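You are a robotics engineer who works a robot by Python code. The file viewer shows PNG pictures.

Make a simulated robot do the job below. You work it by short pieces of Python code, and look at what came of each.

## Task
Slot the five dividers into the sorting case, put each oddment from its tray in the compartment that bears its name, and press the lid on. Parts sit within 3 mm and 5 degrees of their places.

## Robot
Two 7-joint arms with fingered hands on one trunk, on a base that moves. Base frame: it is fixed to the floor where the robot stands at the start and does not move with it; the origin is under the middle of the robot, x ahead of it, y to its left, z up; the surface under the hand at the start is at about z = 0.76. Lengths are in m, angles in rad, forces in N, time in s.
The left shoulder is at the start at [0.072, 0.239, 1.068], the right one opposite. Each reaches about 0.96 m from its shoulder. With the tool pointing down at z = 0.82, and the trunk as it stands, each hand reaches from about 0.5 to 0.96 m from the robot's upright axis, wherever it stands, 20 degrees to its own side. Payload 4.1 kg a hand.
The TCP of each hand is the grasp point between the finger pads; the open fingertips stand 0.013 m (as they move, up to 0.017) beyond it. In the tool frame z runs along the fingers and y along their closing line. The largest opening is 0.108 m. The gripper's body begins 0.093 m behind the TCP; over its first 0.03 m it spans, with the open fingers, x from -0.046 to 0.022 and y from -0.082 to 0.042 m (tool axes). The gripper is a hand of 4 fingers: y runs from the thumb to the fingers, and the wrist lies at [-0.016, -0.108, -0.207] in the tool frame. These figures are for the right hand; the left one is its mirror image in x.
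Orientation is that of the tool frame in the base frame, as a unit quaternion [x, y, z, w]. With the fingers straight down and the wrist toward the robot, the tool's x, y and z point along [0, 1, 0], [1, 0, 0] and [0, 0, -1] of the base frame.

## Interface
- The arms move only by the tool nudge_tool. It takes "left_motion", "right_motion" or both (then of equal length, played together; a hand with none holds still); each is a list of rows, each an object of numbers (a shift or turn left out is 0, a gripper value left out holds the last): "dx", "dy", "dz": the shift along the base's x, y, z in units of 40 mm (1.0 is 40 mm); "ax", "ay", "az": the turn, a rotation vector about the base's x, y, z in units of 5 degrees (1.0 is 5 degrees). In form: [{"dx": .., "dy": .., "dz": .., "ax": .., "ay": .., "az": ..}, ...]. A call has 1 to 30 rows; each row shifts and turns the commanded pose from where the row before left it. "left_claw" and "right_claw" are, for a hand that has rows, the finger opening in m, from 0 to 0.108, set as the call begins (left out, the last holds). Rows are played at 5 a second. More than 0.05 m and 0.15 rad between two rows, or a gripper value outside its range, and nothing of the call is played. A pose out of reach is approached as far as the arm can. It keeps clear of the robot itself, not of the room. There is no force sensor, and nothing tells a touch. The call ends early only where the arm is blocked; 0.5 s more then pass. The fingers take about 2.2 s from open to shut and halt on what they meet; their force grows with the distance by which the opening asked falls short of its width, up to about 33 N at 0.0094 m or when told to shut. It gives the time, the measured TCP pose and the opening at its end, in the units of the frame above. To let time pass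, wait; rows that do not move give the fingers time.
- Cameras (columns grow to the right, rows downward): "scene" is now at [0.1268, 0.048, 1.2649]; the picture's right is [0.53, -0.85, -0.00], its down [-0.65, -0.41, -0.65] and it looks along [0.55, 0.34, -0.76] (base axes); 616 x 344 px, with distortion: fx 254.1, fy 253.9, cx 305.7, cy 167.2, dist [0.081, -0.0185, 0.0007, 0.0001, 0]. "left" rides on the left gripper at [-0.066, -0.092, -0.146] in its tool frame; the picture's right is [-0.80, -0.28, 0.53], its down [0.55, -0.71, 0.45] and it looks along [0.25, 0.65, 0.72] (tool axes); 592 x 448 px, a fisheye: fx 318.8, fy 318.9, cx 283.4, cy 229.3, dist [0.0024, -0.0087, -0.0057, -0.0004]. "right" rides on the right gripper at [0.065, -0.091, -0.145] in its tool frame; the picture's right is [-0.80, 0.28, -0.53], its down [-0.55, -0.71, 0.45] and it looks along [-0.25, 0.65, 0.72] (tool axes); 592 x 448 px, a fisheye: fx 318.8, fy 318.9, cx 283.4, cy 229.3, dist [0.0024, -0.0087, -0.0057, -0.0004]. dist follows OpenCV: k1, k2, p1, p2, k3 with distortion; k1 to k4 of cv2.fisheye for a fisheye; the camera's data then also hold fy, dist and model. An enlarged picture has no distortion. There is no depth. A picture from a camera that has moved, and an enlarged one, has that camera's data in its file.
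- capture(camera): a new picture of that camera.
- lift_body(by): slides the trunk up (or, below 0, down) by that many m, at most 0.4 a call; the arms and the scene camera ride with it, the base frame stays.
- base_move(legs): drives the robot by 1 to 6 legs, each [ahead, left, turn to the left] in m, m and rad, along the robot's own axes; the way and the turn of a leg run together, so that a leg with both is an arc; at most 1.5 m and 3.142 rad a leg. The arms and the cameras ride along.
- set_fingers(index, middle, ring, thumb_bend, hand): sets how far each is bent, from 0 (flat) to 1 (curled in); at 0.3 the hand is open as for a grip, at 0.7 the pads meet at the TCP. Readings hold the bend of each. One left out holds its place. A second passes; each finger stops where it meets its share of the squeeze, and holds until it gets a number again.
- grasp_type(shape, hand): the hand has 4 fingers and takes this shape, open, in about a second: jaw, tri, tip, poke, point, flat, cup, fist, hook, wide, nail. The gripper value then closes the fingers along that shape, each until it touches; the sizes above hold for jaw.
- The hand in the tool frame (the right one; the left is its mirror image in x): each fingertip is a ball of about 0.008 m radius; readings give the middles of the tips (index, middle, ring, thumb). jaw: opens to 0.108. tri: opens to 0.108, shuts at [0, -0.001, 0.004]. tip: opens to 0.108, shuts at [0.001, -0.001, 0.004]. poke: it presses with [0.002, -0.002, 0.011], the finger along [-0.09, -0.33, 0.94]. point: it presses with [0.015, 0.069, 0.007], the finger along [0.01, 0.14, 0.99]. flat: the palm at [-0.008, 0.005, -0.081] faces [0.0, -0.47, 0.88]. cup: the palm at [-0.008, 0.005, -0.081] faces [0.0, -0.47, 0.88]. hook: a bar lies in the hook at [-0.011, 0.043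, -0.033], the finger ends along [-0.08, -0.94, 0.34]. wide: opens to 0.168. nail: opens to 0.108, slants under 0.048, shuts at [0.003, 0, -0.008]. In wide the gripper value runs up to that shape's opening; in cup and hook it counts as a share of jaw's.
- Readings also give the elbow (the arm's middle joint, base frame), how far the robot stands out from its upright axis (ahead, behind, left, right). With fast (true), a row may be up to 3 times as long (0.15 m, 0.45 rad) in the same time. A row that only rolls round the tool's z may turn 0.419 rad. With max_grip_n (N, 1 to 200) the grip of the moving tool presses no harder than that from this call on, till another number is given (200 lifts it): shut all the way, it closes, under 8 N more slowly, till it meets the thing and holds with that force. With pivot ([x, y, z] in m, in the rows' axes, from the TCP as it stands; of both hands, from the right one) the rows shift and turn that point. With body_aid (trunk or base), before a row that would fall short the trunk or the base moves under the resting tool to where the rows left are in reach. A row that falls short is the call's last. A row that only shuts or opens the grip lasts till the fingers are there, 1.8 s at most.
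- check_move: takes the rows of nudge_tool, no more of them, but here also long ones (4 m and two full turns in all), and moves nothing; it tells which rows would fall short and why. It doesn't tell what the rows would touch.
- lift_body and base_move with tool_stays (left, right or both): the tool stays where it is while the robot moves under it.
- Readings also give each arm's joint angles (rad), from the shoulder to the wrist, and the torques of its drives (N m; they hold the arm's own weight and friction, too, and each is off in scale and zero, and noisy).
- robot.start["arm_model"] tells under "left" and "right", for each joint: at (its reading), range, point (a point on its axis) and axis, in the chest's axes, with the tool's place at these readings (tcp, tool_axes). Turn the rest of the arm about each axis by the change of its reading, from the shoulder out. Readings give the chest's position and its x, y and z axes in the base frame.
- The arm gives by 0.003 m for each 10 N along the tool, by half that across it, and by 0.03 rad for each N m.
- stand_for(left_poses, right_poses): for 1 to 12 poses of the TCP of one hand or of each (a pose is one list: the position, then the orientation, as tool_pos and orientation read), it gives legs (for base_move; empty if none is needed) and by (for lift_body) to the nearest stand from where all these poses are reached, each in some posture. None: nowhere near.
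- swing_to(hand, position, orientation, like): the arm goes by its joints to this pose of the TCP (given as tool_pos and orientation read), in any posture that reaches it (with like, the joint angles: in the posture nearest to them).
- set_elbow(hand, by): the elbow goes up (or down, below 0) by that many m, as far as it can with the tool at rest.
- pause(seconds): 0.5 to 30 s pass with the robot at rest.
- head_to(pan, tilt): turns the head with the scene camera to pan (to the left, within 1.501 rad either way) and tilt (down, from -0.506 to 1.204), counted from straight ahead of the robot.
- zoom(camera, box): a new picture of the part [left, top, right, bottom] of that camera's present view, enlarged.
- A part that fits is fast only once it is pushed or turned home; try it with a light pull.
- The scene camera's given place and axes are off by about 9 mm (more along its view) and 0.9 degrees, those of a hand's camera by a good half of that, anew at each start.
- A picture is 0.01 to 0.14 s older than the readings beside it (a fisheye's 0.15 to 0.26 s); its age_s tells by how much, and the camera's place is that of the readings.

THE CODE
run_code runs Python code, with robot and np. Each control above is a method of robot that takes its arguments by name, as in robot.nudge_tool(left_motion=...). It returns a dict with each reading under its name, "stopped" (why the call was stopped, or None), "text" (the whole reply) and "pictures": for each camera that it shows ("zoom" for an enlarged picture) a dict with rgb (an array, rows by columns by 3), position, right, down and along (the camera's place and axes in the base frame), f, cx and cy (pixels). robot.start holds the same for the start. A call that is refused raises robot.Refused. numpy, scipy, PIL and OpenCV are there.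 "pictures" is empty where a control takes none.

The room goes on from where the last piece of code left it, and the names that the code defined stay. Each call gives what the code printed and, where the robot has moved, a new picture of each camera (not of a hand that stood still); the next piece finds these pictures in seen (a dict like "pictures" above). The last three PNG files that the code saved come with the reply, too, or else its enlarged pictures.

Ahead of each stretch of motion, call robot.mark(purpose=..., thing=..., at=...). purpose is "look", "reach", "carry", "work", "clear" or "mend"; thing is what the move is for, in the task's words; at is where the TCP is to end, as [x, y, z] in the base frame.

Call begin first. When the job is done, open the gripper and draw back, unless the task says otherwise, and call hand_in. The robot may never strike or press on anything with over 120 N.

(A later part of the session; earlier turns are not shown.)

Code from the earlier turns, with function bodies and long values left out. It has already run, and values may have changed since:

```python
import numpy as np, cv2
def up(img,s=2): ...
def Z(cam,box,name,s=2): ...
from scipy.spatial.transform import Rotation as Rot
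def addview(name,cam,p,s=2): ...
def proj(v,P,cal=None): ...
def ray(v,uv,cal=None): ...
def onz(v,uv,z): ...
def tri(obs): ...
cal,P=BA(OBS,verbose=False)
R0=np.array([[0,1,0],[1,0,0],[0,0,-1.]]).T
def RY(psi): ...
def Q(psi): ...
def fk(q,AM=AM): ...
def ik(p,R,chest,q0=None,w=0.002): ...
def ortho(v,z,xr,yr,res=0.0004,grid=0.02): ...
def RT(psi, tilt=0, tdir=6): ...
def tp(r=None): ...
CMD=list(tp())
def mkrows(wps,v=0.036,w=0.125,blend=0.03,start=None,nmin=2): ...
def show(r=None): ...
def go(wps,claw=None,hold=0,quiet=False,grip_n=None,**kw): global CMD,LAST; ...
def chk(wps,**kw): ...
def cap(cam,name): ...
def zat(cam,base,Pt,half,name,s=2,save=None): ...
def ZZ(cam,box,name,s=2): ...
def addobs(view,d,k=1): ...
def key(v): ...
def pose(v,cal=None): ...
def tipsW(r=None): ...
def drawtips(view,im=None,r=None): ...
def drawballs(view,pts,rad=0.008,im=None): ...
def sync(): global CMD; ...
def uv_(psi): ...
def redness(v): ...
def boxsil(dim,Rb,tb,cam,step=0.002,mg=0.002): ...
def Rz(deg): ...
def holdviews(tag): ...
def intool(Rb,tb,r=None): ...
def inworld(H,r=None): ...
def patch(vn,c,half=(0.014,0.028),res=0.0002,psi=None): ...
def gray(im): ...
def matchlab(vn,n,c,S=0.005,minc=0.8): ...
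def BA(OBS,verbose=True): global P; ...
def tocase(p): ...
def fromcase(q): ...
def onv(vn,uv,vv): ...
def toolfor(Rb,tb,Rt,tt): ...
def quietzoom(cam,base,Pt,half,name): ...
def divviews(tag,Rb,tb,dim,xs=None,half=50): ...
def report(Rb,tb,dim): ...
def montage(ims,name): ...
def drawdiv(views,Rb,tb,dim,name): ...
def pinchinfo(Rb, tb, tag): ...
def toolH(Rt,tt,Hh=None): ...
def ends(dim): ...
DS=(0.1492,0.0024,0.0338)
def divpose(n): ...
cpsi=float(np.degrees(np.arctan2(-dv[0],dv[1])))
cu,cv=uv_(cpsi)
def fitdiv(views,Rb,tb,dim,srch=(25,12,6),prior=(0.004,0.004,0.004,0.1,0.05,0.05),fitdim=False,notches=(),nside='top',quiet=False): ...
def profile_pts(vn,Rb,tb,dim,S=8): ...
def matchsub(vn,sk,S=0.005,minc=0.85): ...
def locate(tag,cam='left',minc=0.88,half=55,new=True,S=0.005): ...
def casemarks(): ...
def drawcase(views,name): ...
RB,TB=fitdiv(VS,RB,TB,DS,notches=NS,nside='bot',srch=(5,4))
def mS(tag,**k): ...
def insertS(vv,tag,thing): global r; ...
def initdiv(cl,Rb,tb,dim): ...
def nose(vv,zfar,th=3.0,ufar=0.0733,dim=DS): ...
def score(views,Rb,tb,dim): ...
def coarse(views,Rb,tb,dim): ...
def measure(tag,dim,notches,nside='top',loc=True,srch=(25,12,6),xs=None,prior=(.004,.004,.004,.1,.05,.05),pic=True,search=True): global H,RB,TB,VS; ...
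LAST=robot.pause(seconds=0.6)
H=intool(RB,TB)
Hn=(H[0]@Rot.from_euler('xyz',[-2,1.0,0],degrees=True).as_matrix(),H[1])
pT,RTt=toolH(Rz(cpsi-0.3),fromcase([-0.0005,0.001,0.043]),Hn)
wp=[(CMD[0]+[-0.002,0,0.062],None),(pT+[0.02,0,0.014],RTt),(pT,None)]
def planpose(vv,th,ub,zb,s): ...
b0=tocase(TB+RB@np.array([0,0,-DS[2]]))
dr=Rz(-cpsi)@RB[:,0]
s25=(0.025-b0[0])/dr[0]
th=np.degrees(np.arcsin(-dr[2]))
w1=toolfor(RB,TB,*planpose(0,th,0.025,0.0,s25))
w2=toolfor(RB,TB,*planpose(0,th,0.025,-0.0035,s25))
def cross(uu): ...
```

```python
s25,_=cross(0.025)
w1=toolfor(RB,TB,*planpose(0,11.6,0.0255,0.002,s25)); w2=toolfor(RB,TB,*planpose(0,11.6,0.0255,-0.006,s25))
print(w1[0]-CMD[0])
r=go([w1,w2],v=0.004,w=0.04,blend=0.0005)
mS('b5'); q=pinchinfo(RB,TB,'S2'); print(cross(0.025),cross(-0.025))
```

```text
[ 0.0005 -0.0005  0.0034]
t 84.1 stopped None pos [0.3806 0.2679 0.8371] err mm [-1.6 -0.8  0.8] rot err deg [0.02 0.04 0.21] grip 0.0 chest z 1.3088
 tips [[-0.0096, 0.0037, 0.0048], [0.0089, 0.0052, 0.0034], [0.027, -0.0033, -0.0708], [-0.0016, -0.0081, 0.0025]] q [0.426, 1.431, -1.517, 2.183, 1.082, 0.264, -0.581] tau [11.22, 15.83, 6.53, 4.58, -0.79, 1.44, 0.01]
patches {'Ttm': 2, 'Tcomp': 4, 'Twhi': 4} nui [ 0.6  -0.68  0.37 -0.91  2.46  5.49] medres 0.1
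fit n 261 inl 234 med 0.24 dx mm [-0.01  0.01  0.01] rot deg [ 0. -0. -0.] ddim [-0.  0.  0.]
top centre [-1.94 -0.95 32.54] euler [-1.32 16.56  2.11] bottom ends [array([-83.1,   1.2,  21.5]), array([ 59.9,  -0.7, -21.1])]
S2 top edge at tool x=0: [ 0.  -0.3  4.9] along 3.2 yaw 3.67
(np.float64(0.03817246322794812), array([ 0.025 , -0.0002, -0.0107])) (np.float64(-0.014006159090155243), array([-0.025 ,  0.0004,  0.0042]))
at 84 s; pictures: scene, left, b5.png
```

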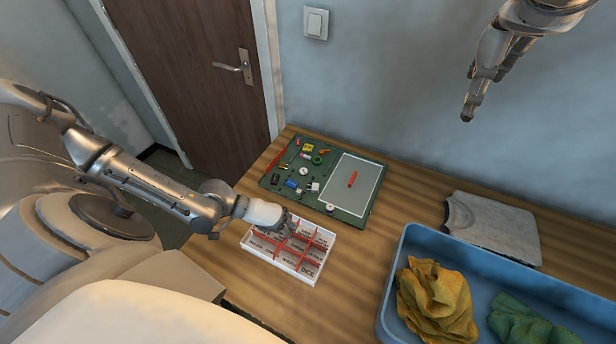

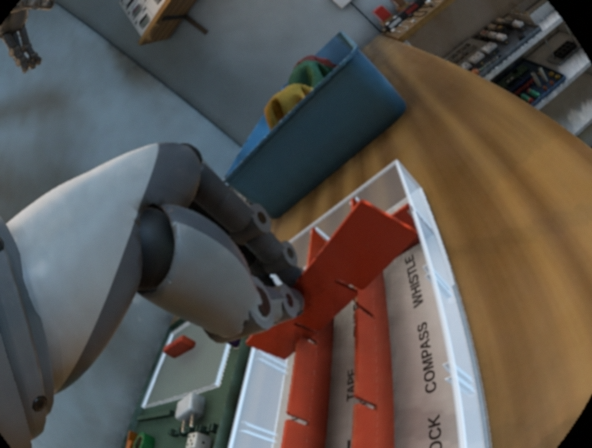

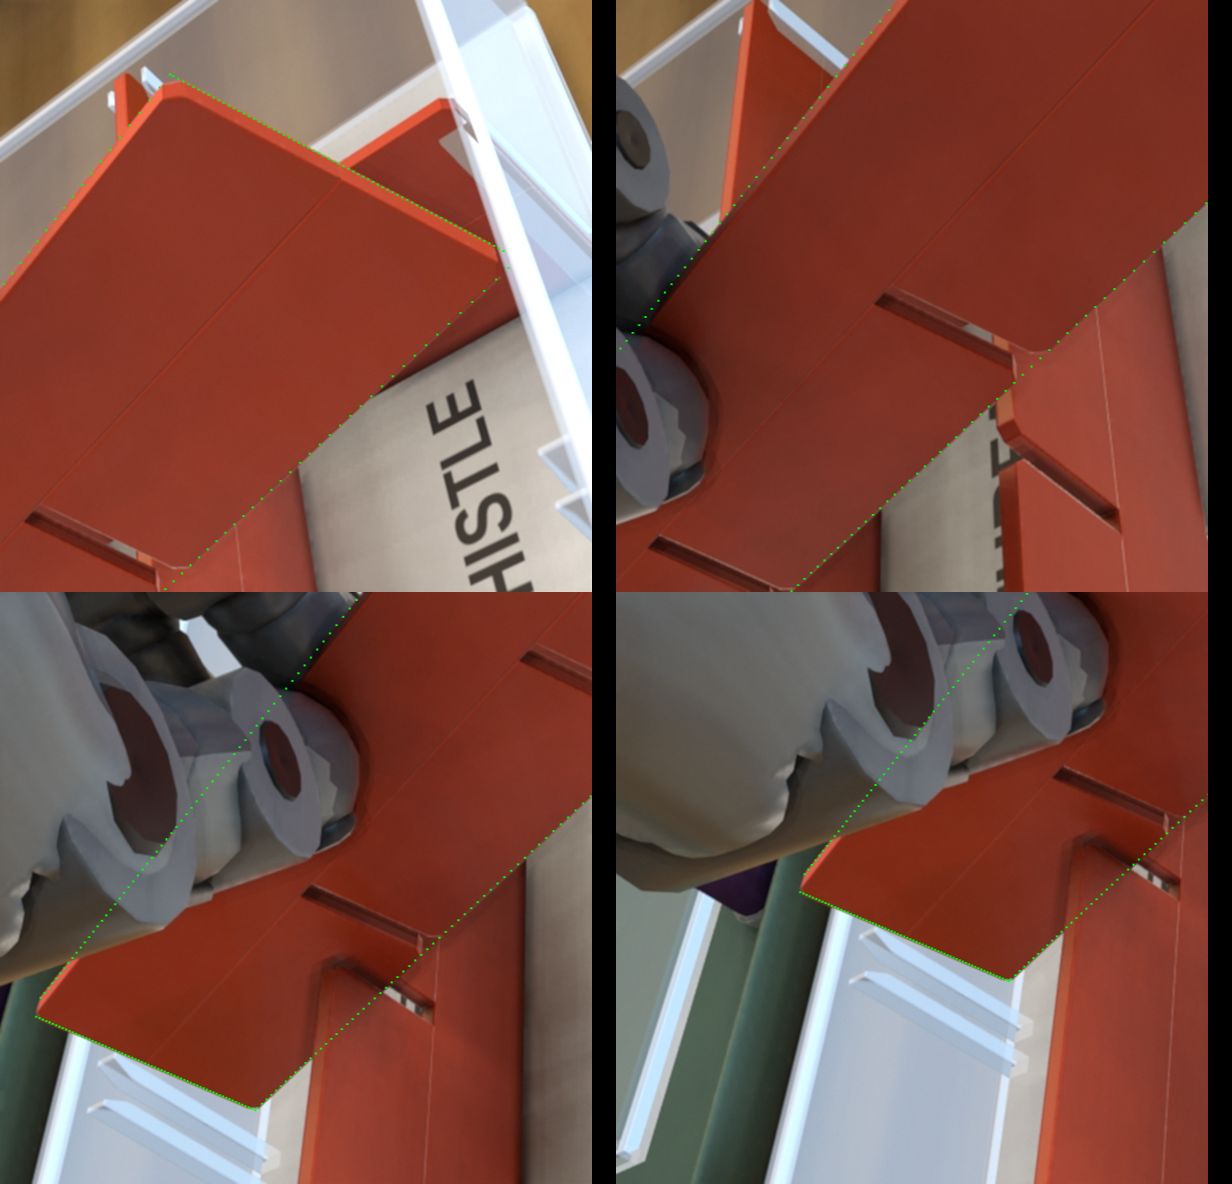

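```python
r=go([(CMD[0]+0.0018*cu+0.0006*cv+[0,0,-0.013],None)],v=0.004)
mS('b6'); q=pinchinfo(RB,TB,'S2'); print(cross(0.025),cross(-0.025))
```

```text
t 85.8 stopped None pos [0.3807 0.2685 0.8257] err mm [-3.2 -1.   2.4] rot err deg [-0.03 -0.24  0.01] grip 0.0 chest z 1.3076
 tips [[-0.0096, 0.0037, 0.0048], [0.0089, 0.0052, 0.0034], [0.027, -0.0033, -0.0708], [-0.0014, -0.0071, 0.0021]] q [0.45, 1.41, -1.559, 2.152, 1.086, 0.291, -0.586] tau [9.87, 14.55, 5.47, 3.85, -0.44, 0.49, 0.05]
patches {'Tcomp': 4, 'Twhi': 2} nui [-0.14  0.45  0.16 -0.22 -0.05  4.59] medres 0.2
fit n 218 inl 208 med 0.24 dx mm [ 0.01 -0.02 -0.  ] rot deg [ 0.02 -0.01  0.01] ddim [ 0. -0. -0.]
top centre [-0.33 -1.17 21.41] euler [-1.43 12.37  2.85] bottom ends [array([-80.4,   1.5,   4.5]), array([ 65.3,  -0.6, -27.6])]
S2 top edge at tool x=0: [0.  0.7 4.5] along 1.7 yaw 5.35
(np.float64(0.03336140557224865), array([ 0.025 , -0.    , -0.0187])) (np.float64(-0.017843771648102195), array([-0.025 ,  0.0007, -0.0077]))
at 86 s; pictures: scene, left, b6.png
```

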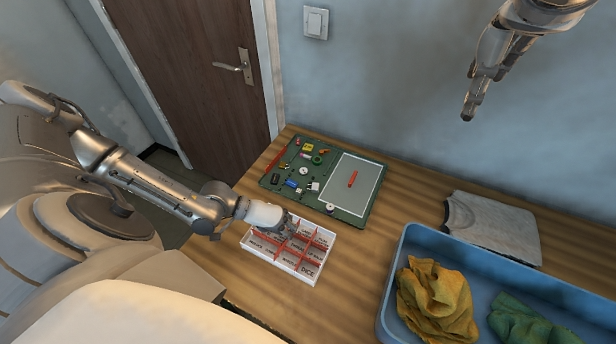

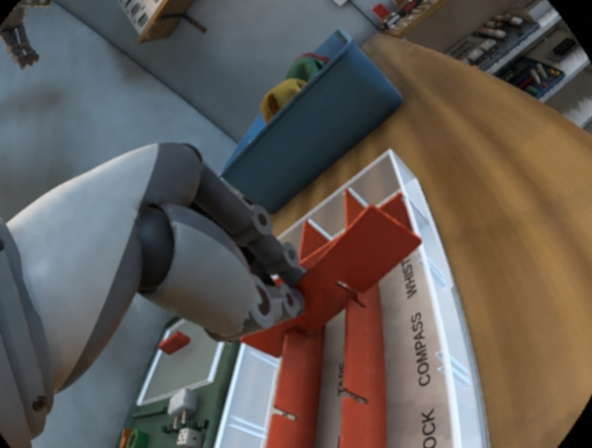

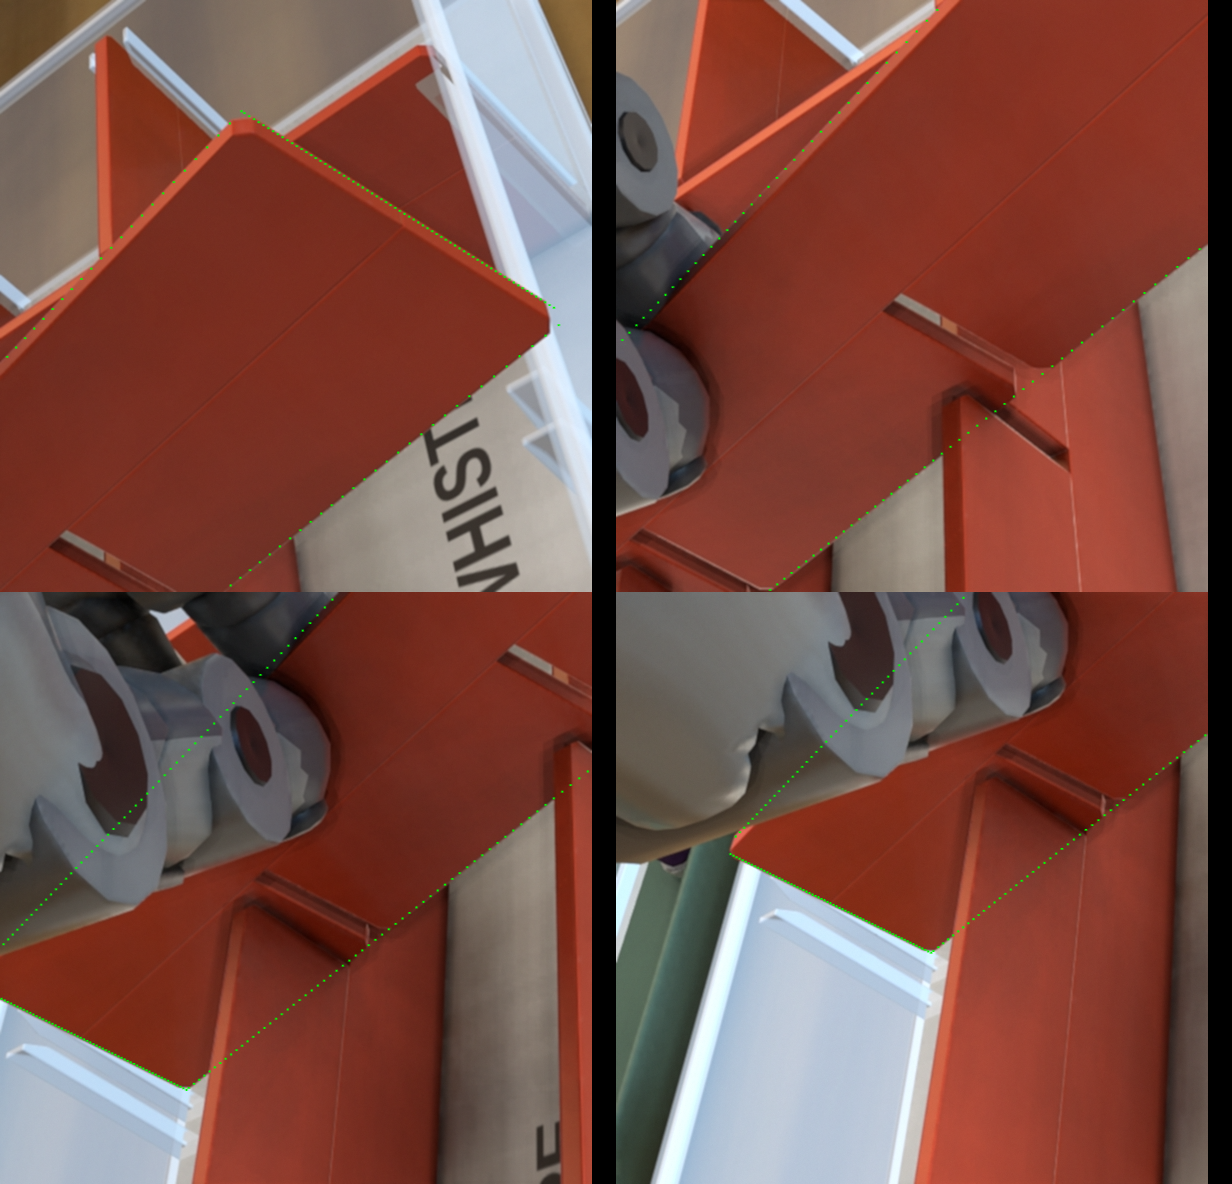

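```python
Rg=RT(cpsi-90+0.5,-10,cpsi); pg=fromcase([0.0005,0.0,0.0195+0.001])
print(pg-CMD[0]); chk([(pg,Rg)])
r=go([(CMD[0]+[0,0,0.001],None)],claw=0.022,nmin=1,hold=1,quiet=True)
r=go([(pg+[0,0,0.004],Rg),(pg,None)],v=0.006,w=0.1,blend=0.001)
Rb,tb=planpose(0,10.7,0.025,-0.019,0.0334); H=intool(Rb,tb)
mS('b7'); q=pinchinfo(RB,TB,'S2'); print(cross(0.025),cross(-0.025))
```

```text
[-0.0026 -0.0019 -0.0018]
7 every row is in reach
left fingertips at the last pose, as now bent (base frame): [[0.368, 0.262, 0.819], [0.387, 0.263, 0.817], [0.417, 0.275, 0.888], [0.376, 0.274, 0.821]]
t 89.2 stopped None pos [0.3792 0.2662 0.8225] err mm [-2.1 -1.3  1.1] rot err deg [ 0.   -0.12 -0.03] grip 0.0223 chest z 1.3076
 tips [[-0.0083, 0.0192, 0.0043], [0.0089, 0.0187, 0.0046], [0.0277, -0.008, -0.0595], [0.0011, -0.019, 0.0031]] q [1.408, 1.121, -2.525, 2.101, 0.976, 0.166, 0.016] tau [22.58, 7.09, 5.2, 1.76, -0.55, 1.1, 0.1]
patches {'Tmem': 7, 'Ttape': 2, 'Ttm': 6, 'Tpad': 4, 'Tcomp': 4, 'Tdice': 2} nui [-0.23 -1.19  0.74 -0.    2.97  4.82] medres 0.2
fit n 236 inl 229 med 0.24 dx mm [0.   0.   0.01] rot deg [ 0.    0.01 -0.01] ddim [ 0. -0. -0.]
top centre [ 0.02  0.38 20.08] euler [-1.07 10.75 -0.02] bottom ends [array([-79.6,   1.8,   0.8]), array([ 67.,  -1., -27.])]
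S2 top edge at tool x=0: [ 0.  -1.5  1.1] along -2.0 yaw 1.54
(np.float64(0.03184623536375841), array([ 0.025 , -0.0002, -0.0191])) (np.float64(-0.019056355395607565), array([-0.025 ,  0.0007, -0.0096]))
at 89 s; pictures: scene, left, b7.png
```

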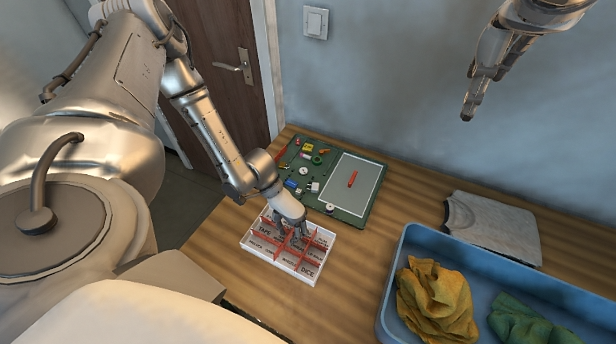

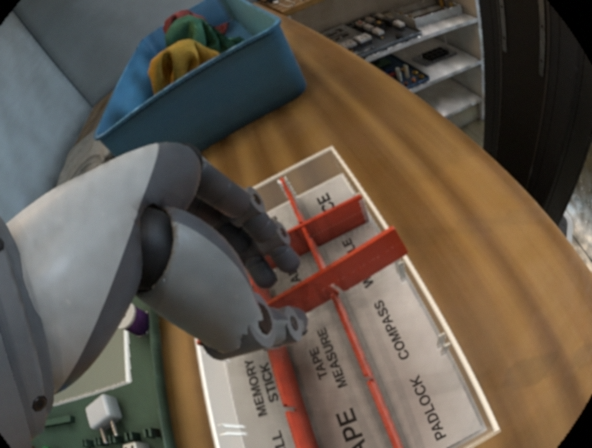

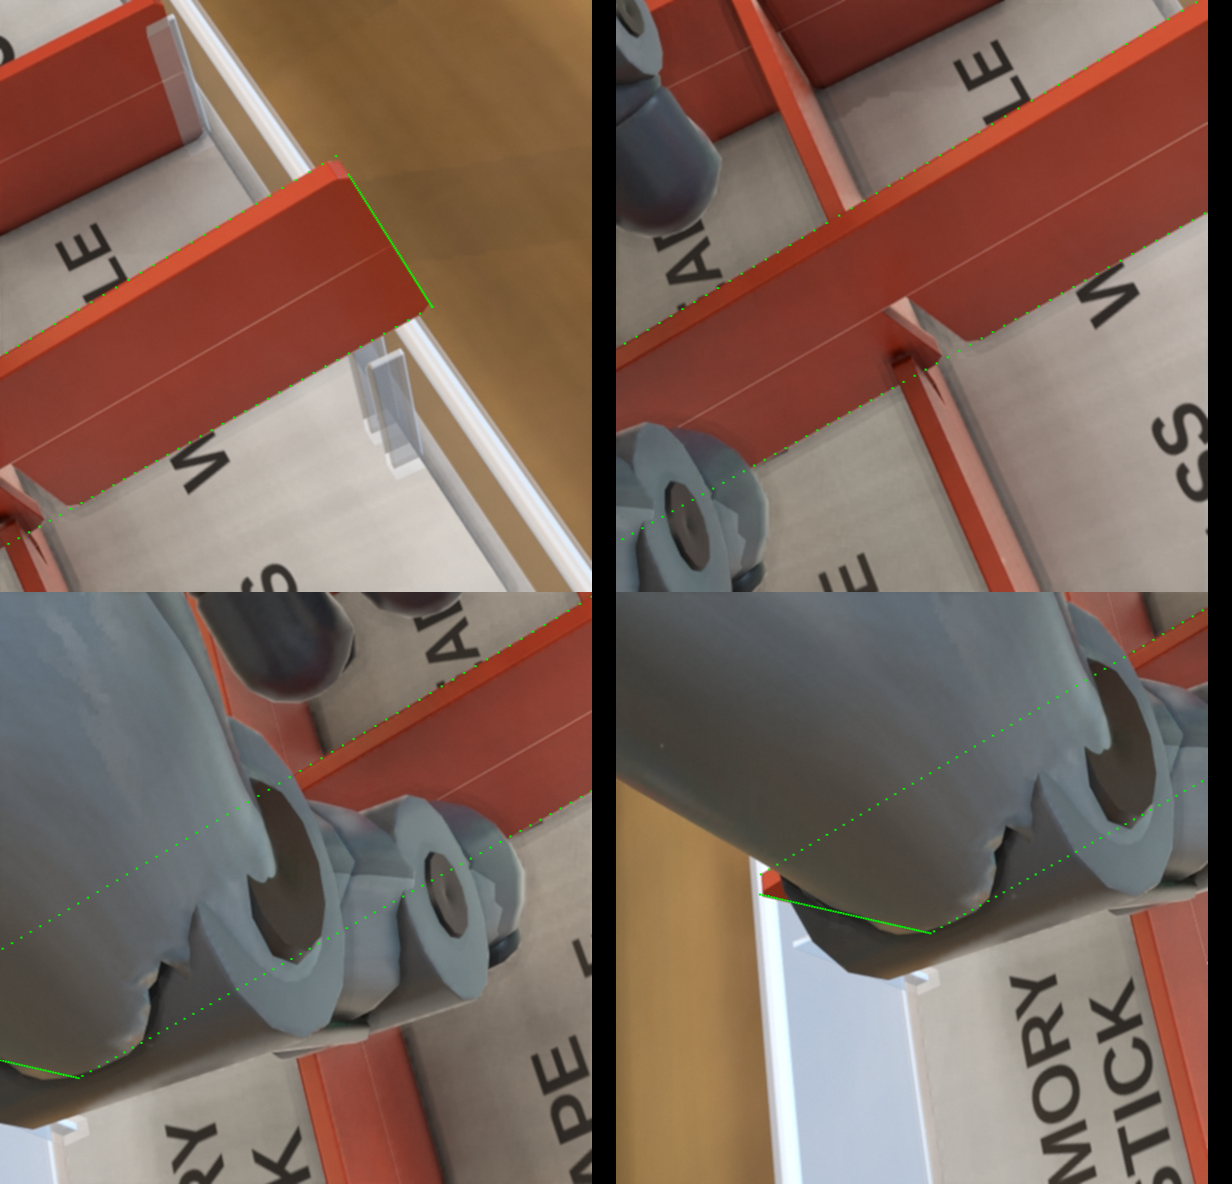

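```python
tz,ty=CMD[1][:,2],CMD[1][:,1]
r=go([(CMD[0]+0.0078*tz-0.001*ty+0.0015*cu,None)],v=0.005,quiet=True)
r=go([],claw=0.0,hold=4,grip_n=11)
H=intool(RB,TB); mS('b8',pic=False); q=pinchinfo(RB,TB,'S2')
w0=toolfor(RB,TB,*nose(0,-0.006,th=3.0,ufar=0.0700)); w1=toolfor(RB,TB,*nose(0,-0.0045,th=2.8,ufar=0.0732))
chk([w0,w1,(w1[0]-[0,0,.032],None)])
```

```text
t 92.7 stopped None pos [0.3802 0.2671 0.8156] err mm [-1.1 -1.4  1.8] rot err deg [ 0.   -0.12 -0.03] grip 0.0 chest z 1.3072
 tips [[-0.0109, 0.0037, 0.0047], [0.0105, 0.0044, 0.0047], [0.0263, -0.0055, -0.0697], [-0.0011, -0.0097, 0.0039]] q [1.386, 1.114, -2.512, 2.084, 0.976, 0.169, 0.01] tau [21.64, 7.55, 3.22, 1.39, -0.53, 0.48, -0.07]
patches {'Tmem': 7, 'Ttape': 2, 'Ttm': 7, 'Tpad': 4, 'Tcomp': 4, 'Tdice': 2} nui [-0.07 -1.21 -0.28 -0.23  3.01  3.84] medres 0.3
fit n 336 inl 311 med 0.24 dx mm [-0. -0. -0.] rot deg [ 0. -0.  0.] ddim [ 0. -0. -0.]
top centre [-0.07  2.48 20.41] euler [-0.05 11.   -3.07] bottom ends [array([-79.7,   1.5,   1.5]), array([ 66.7,  -0.1, -26.9])]
S2 top edge at tool x=0: [ 0.  -2.8 -5.7] along 0.4 yaw 1.1
5 every row is in reach
left fingertips at the last pose, as now bent (base frame): [[0.37, 0.261, 0.791], [0.391, 0.263, 0.79], [0.409, 0.272, 0.865], [0.378, 0.276, 0.792]]
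at 93 s; pictures: scene, left, 612_zoom.png, 613_zoom.png, 614_zoom.png
```

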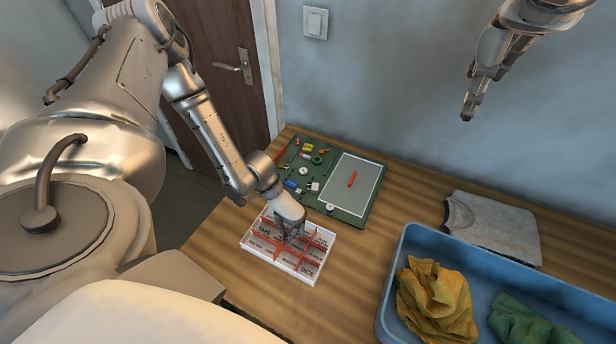

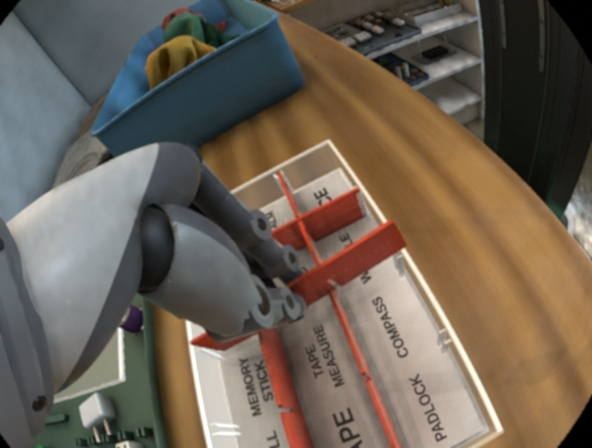

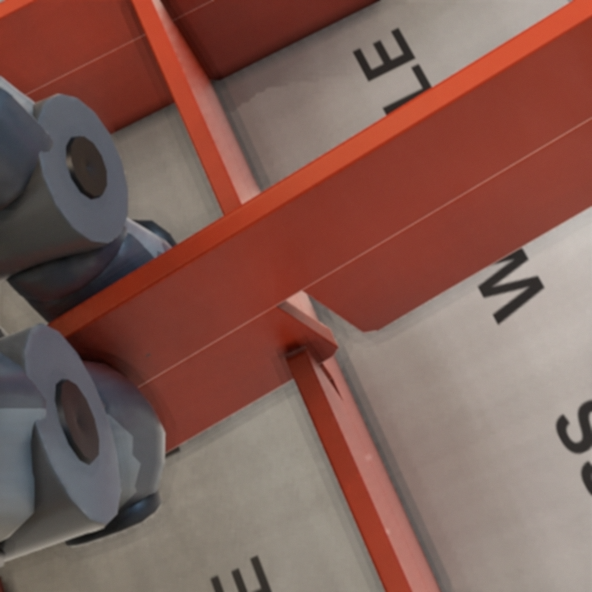

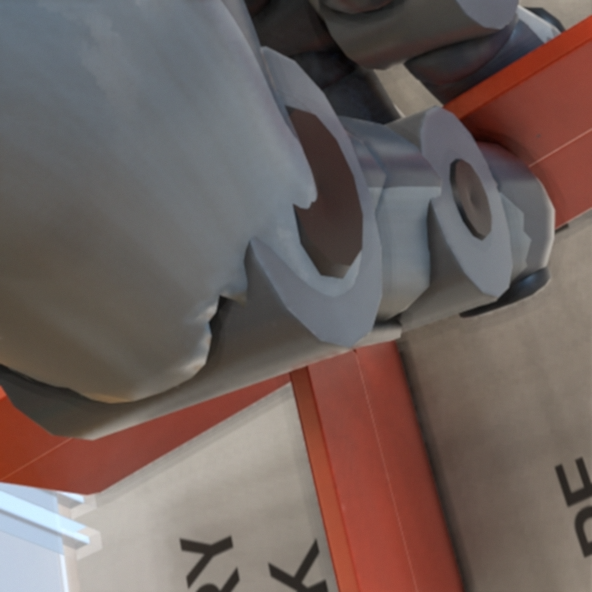

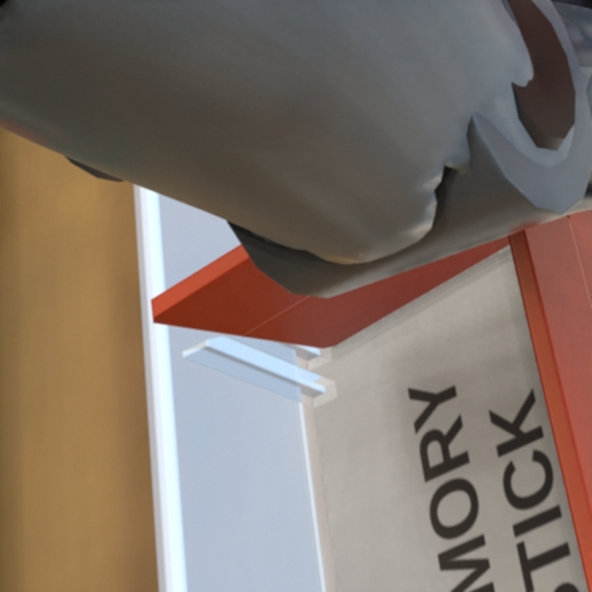

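```python
r=go([w0,w1],v=0.004,w=0.04,blend=0.001)
mS('b9'); q=pinchinfo(RB,TB,'S2')
```

```text
t 94.6 stopped None pos [0.3816 0.2664 0.8281] err mm [-1.4 -0.2  1.7] rot err deg [-0.1   0.34  0.22] grip 0.0 chest z 1.3083
 tips [[-0.0101, 0.0043, 0.0054], [0.0105, 0.0044, 0.0047], [0.028, -0.0045, -0.0712], [-0.0011, -0.0097, 0.0039]] q [1.086, 1.311, -2.082, 2.204, 0.803, -0.178, -0.009] tau [20.03, 10.0, 7.1, 2.78, -0.75, 1.06, 0.03]
patches {'Tmem': 4, 'Ttape': 3, 'Ttm': 7, 'Tlip': 1, 'Tpad': 4, 'Tcomp': 4, 'Tdice': 2} nui [-0.08  0.2   0.19  0.51  2.41  4.15] medres 0.2
fit n 352 inl 338 med 0.24 dx mm [-0.   -0.   -0.01] rot deg [ 0. -0.  0.] ddim [-0.  0.  0.]
top centre [ 0.37 -0.03 33.41] euler [0.4  5.64 1.56] bottom ends [array([-77.2,   0.2,   7.1]), array([71.3,  1.6, -7.5])]
S2 top edge at tool x=0: [ 0.  -1.4 -6.1] along 0.5 yaw 0.93
at 95 s; pictures: scene, left, b9.png
```

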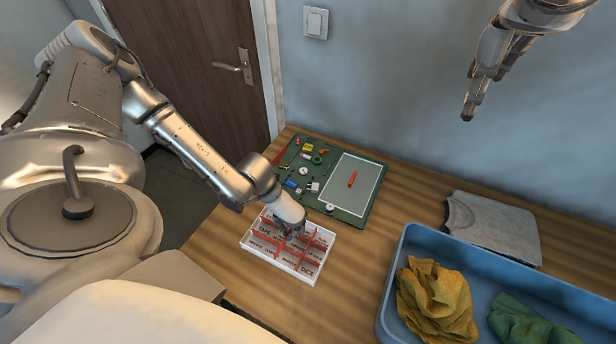

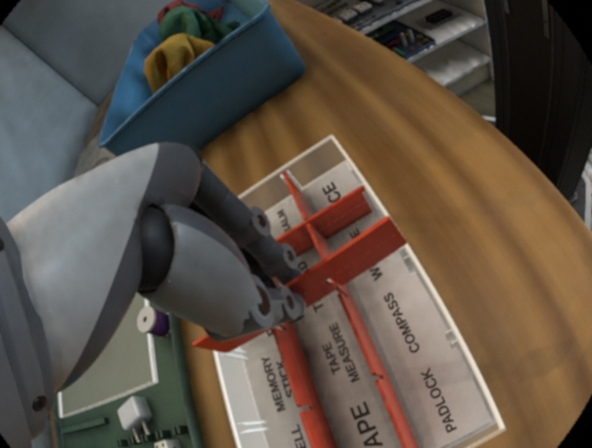

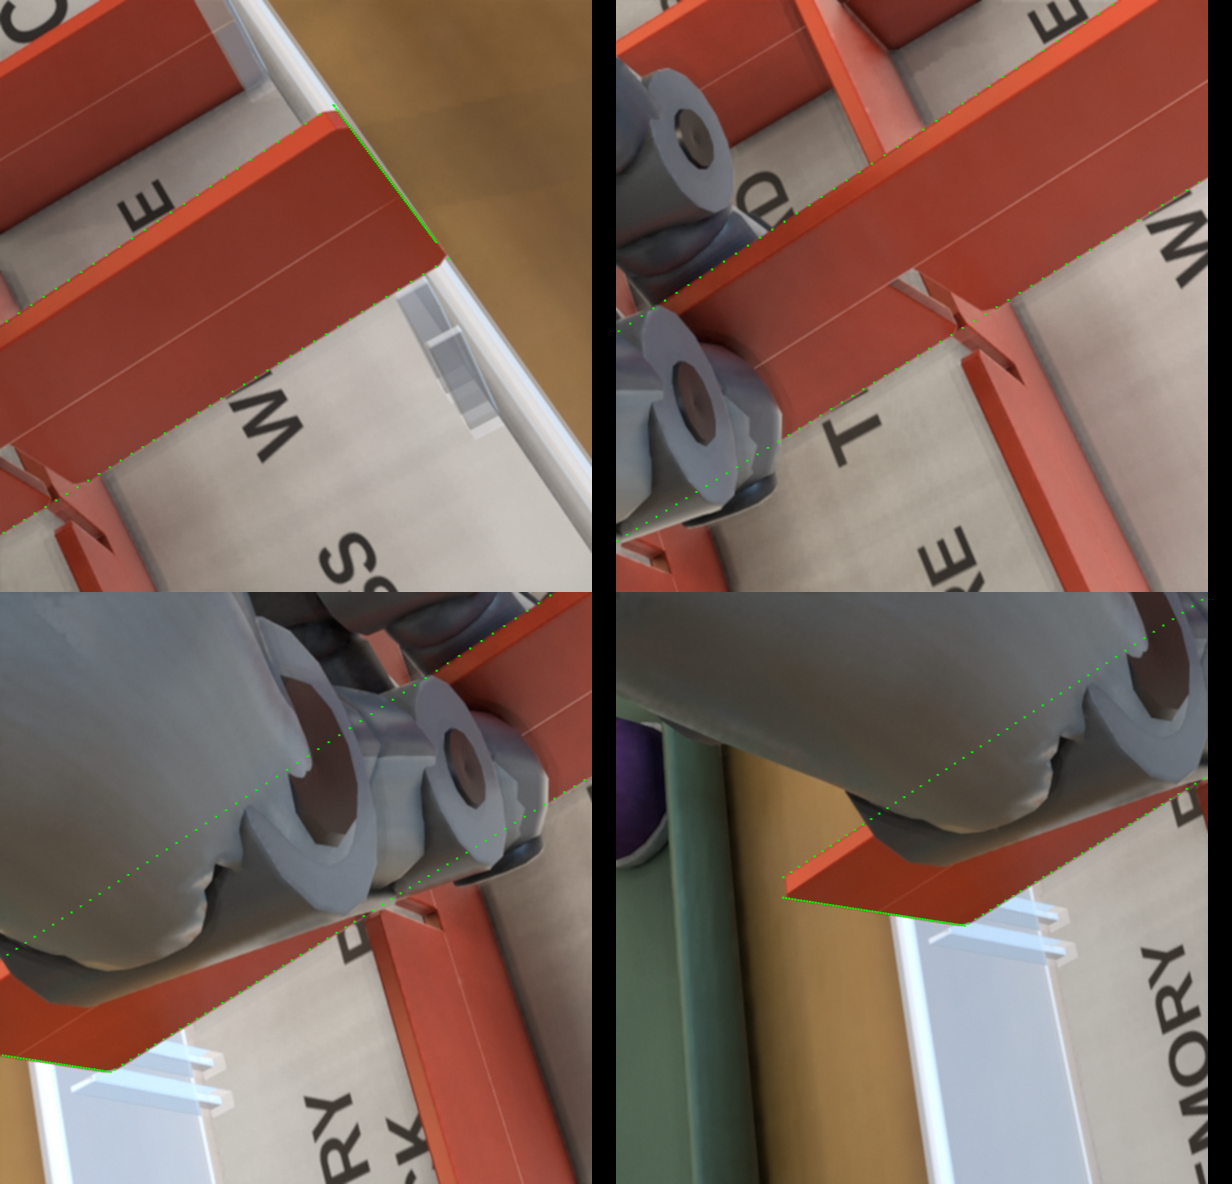

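```python
w0=toolfor(RB,TB,*nose(0,-0.005,th=3.2,ufar=0.072)); w1=toolfor(RB,TB,*nose(0,-0.0065,th=3.2,ufar=0.0739))
r=go([w0,w1],v=0.003,w=0.03,blend=0.0005)
mS('b10',pic=False); e=ends(DS)
if abs(e[1][1])<1.2 and e[1][0]>72.8 and abs(e[0][1])<1.8:
    w1=toolfor(RB,TB,*nose(0,-0.008,th=2.8,ufar=0.0743)); w2=toolfor(RB,TB,*nose(0,-0.0135,th=0.7,ufar=0.0743))
    robot.mark(purpose='carry',thing='second short divider',at=[float(w2[0][0]),float(w2[0][1]),0.793])
    r=go([w1,w2],v=0.0035,w=0.015,blend=0.001)
    mS('b11')
```

```text
t 96.1 stopped None pos [0.3819 0.2663 0.8264] err mm [-2.4 -0.2  1.9] rot err deg [-0.1   0.22  0.04] grip 0.0 chest z 1.3083
 tips [[-0.0102, 0.0032, 0.0051], [0.0105, 0.0044, 0.0047], [0.028, -0.0045, -0.0712], [-0.0011, -0.0097, 0.0039]] q [1.002, 1.332, -2.007, 2.203, 0.726, -0.171, -0.007] tau [17.45, 10.73, 6.96, 4.93, -0.87, 1.13, 0.06]
patches {'Tmem': 4, 'Ttape': 3, 'Ttm': 7, 'Tlip': 1, 'Tpad': 4, 'Tcomp': 4, 'Tdice': 2} nui [ 0.82 -1.3  -0.56  2.9   3.9   5.12] medres 0.2
fit n 347 inl 337 med 0.25 dx mm [-0. -0. -0.] rot deg [ 0. -0.  0.] ddim [-0.  0.  0.]
top centre [ 1.   -0.54 31.3 ] euler [-0.78  0.41  2.26] bottom ends [array([-73.8,   1.8,  -1.9]), array([75.4, -0.2, -3. ])]
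t 98.4 stopped None pos [0.3816 0.2665 0.8156] err mm [-1.8 -0.2  1.2] rot err deg [-0.   -0.07  0.27] grip 0.0 chest z 1.3083
 tips [[-0.0113, 0.0035, 0.0051], [0.0089, 0.0042, 0.0049], [0.028, -0.0045, -0.0712], [-0.001, -0.0098, 0.0032]] q [0.955, 1.328, -1.983, 2.169, 0.731, -0.117, -0.026] tau [17.03, 11.37, 6.32, 4.02, -0.84, 1.25, 0.03]
patches {'Tmem': 4, 'Ttape': 2, 'Ttm': 7, 'Tpad': 4, 'Tcomp': 4, 'Tdice': 1} nui [-0.91 -0.59 -0.49  1.17  0.18  5.96] medres 0.2
fit n 321 inl 302 med 0.25 dx mm [ 0.  0. -0.] rot deg [-0.01  0.01  0.  ] ddim [-0.  0.  0.]
top centre [ 0.56  0.68 21.77] euler [-0.17  1.45  0.28] bottom ends [array([-74.9,   1.1, -10.1]), array([ 74.3,   0.6, -13.9])]
at 98 s; pictures: scene, left, b11.png
```

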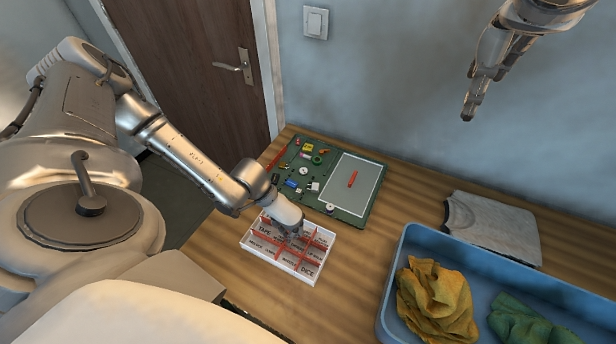

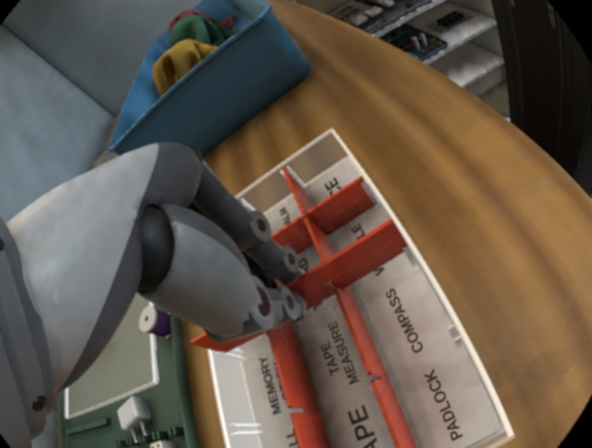

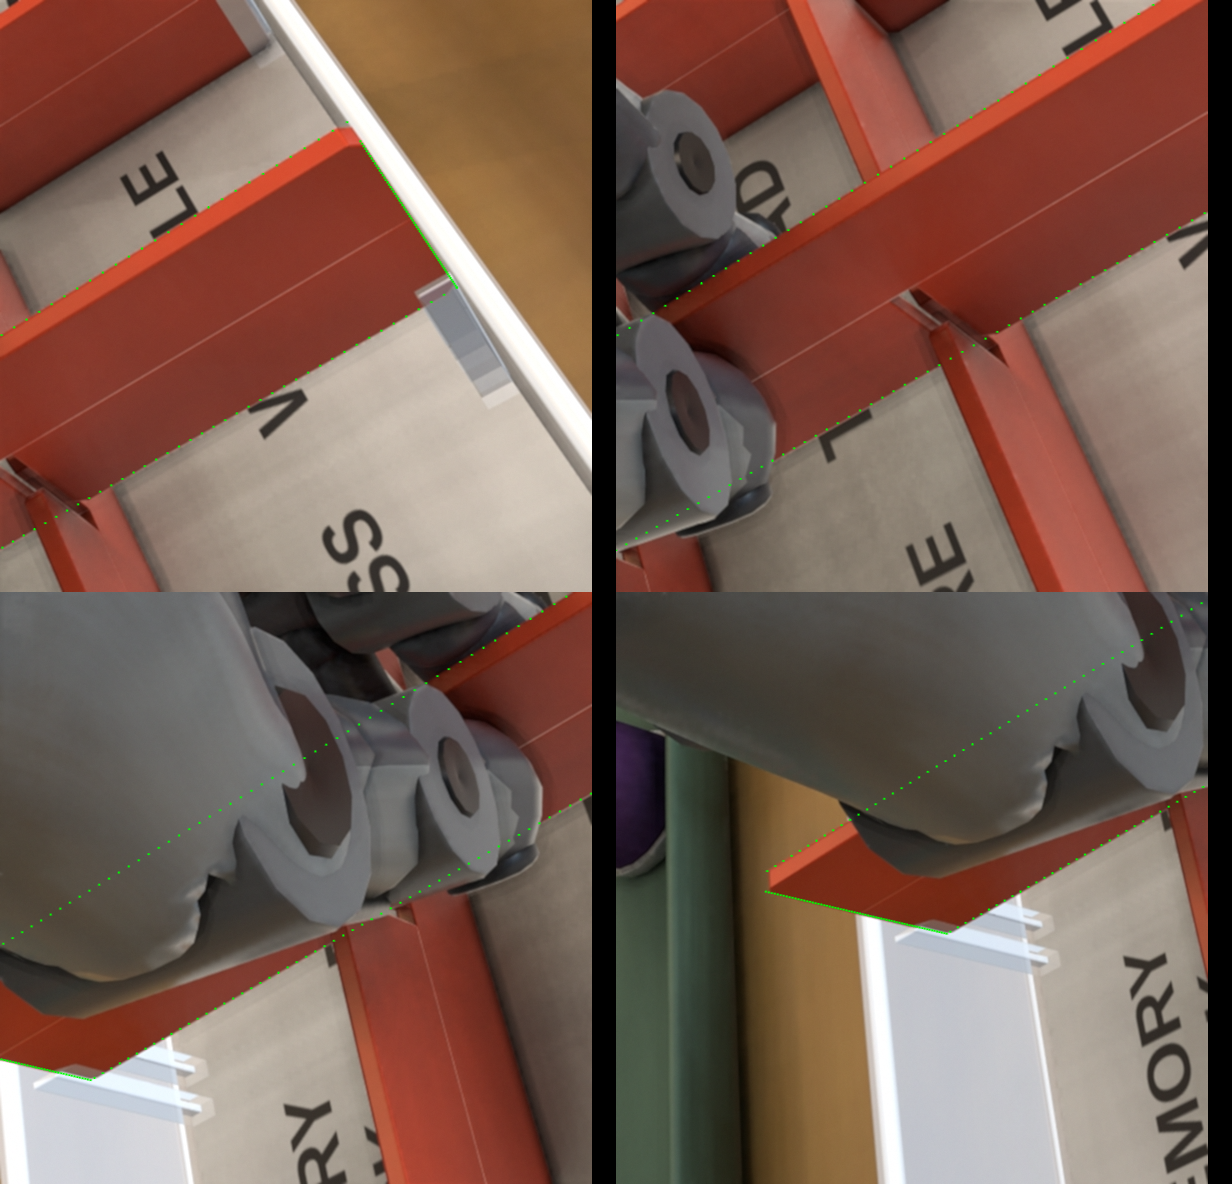

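```python
p1,R1=toolfor(RB,TB,Rz(cpsi)@Rot.from_euler('y',0.4,degrees=True).as_matrix(),fromcase([0.0002,0.0002,-0.0045]))
robot.mark(purpose='work',thing='second short divider',at=[float(x) for x in p1])
r=go([(p1,R1)],v=0.005)
mS('b12',search=False)
print(LAST['left_elbow'])
c1=(P['S1tn']+P['S1tf'])/2; c1[2]=0.7985; y1=3.8; u1,_=uv_(y1)
for nm,gg,Rg in (('centre',c1+[0,0,-.007],RT(y1-90)),('centre5',c1+[0,0,-.007],RT(y1-90,5,y1)),('centre8',c1+[0,0,-.007],RT(y1-90,8,y1))):
    print(nm); chk([(CMD[0]+[0,0,0.055],None),(gg+[-0.01,0,0.055],Rg),(gg+[0,0,0.028],None),(gg,None)])
```

```text
t 100.5 stopped None pos [0.3803 0.2656 0.7931] err mm [-2.9 -0.6  4.9] rot err deg [ 0.11  0.08 -0.01] grip 0.0 chest z 1.3082
 tips [[-0.0097, 0.0023, 0.0052], [0.0084, 0.0035, 0.0039], [0.028, -0.0045, -0.0712], [-0.0001, -0.0101, 0.0036]] q [0.855, 1.293, -1.909, 2.11, 0.684, -0.117, -0.028] tau [15.75, 11.28, 5.17, 2.41, -0.53, 0.12, -0.1]
patches {'Tmem': 4, 'Ttape': 2, 'Ttm': 6, 'Tpad': 4, 'Tcomp': 4, 'Twhi': 1, 'Tdice': 1} nui [-0.29 -0.26 -0.32 -0.36  4.23  4.6 ] medres 0.2
fit n 247 inl 229 med 0.26 dx mm [ 0.03 -0.06 -0.08] rot deg [ 0.03 -0.03  0.02] ddim [-0.  0.  0.]
top centre [-0.12 -0.49 -2.67] euler [-0.7   1.    0.89] bottom ends [array([-75.3,   0.9, -35.1]), array([ 73.9,  -0.9, -37.8])]
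[0.2558, 0.5782, 1.2506]
centre
15 left hand would fall short: row 14, 15 (row 14: joint 3 at its end (1 is at the shoulder); short by 0.009 m and 0.0 rad; the last pose is in reach with the trunk moved by -0.05 m; with body_aid the robot looks for a place from which the rows are in reach)
left fingertips at the last pose, as now bent (base frame): [[0.617, 0.499, 0.788], [0.636, 0.5, 0.789], [0.655, 0.509, 0.864], [0.625, 0.513, 0.789]]
centre5
15 every row is in reach
left fingertips at the last pose, as now bent (base frame): [[0.618, 0.499, 0.787], [0.637, 0.5, 0.789], [0.648, 0.509, 0.866], [0.626, 0.513, 0.788]]
centre8
15 every row is in reach
left fingertips at the last pose, as now bent (base frame): [[0.618, 0.5, 0.786], [0.637, 0.5, 0.79], [0.644, 0.508, 0.867], [0.626, 0.513, 0.788]]
at 100 s; pictures: scene, left, b12.png
```

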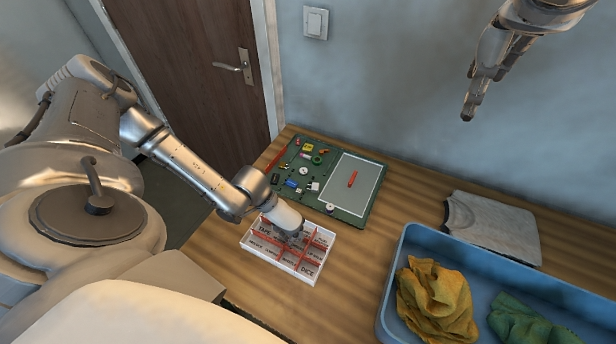

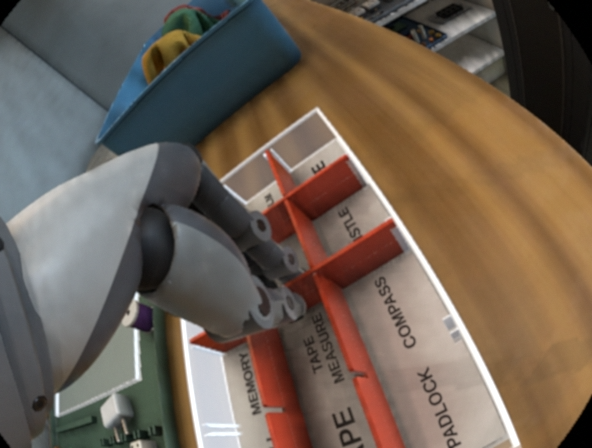

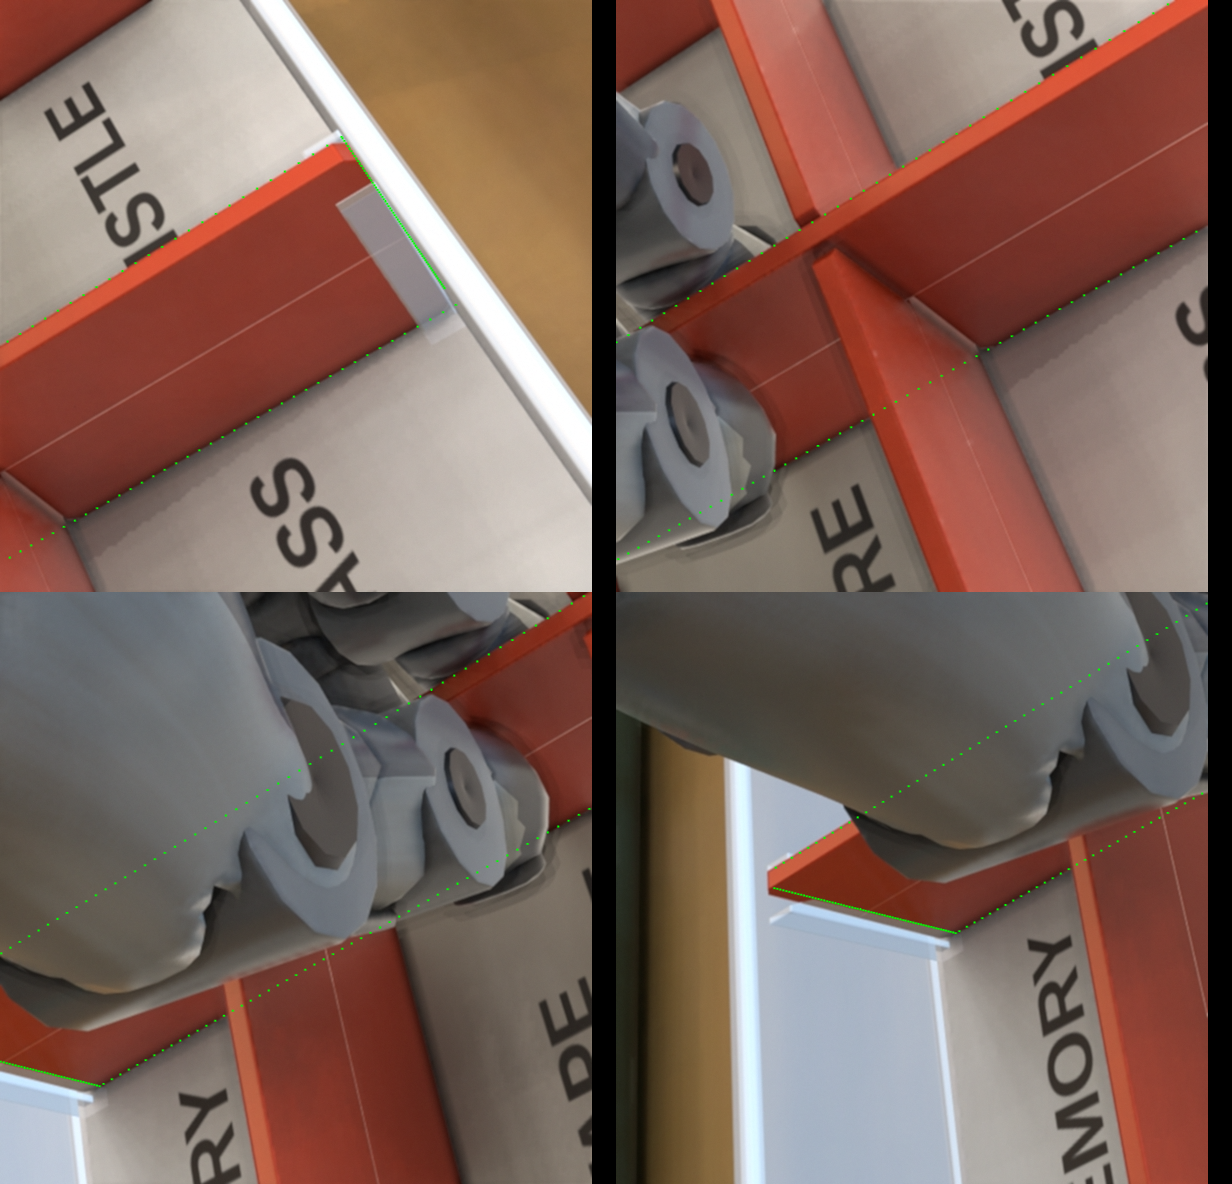

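```python
Rg=RT(y1-90+1,6,y1); g1=c1+[0,0,-0.0075]
robot.mark(purpose='clear',thing='second short divider',at=[float(x) for x in CMD[0]+[0,0,0.05]])
r=go([(CMD[0]+[0,0,0.004],None)],claw=0.019,nmin=1,hold=1,quiet=True)
robot.mark(purpose='reach',thing='third short divider',at=[float(x) for x in g1])
r=go([(CMD[0]+[0,0,0.052],None),(g1+[-0.015,-0.01,0.052],Rg),(g1+[0,0,0.03],None)],blend=0.02)
H=intool(Rz(y1),c1)
mS('c1',loc=False,search=False,prior=(.004,.004,.002,.003,.003,.03),srch=(25,14,8)); q=pinchinfo(RB,TB,'S1'); print(TB,LAST['left_elbow'])
```

```text
t 105.6 stopped None pos [0.6266 0.5039 0.8226] err mm [-3.   0.4  1.6] rot err deg [0.08 0.16 0.02] grip 0.0182 chest z 1.3067
 tips [[-0.0092, 0.0171, 0.0046], [0.0105, 0.018, 0.0045], [0.0276, -0.0069, -0.0599], [0.001, -0.0177, 0.0028]] q [1.061, 0.998, -2.244, 0.696, 0.223, 1.094, 0.661] tau [28.51, 15.03, 4.53, -4.16, 0.84, 0.9, 0.02]
fit n 292 inl 240 med 0.29 dx mm [-0.03 -0.02  0.09] rot deg [0.09 0.03 0.  ] ddim [ 0. -0. -0.]
top centre [272.15 206.48  -6.3 ] euler [ 0.75 -1.94 -2.64] bottom ends [array([198.7, 203.8, -42.5]), array([347.8, 206. , -37.6])]
S1 top edge at tool x=0: [ 0.   4.1 28.1] along -1.1 yaw -1.77
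[0.6309 0.5002 0.7946] [0.3493, 0.5026, 1.2264]
at 106 s; pictures: scene, left, c1.png
```

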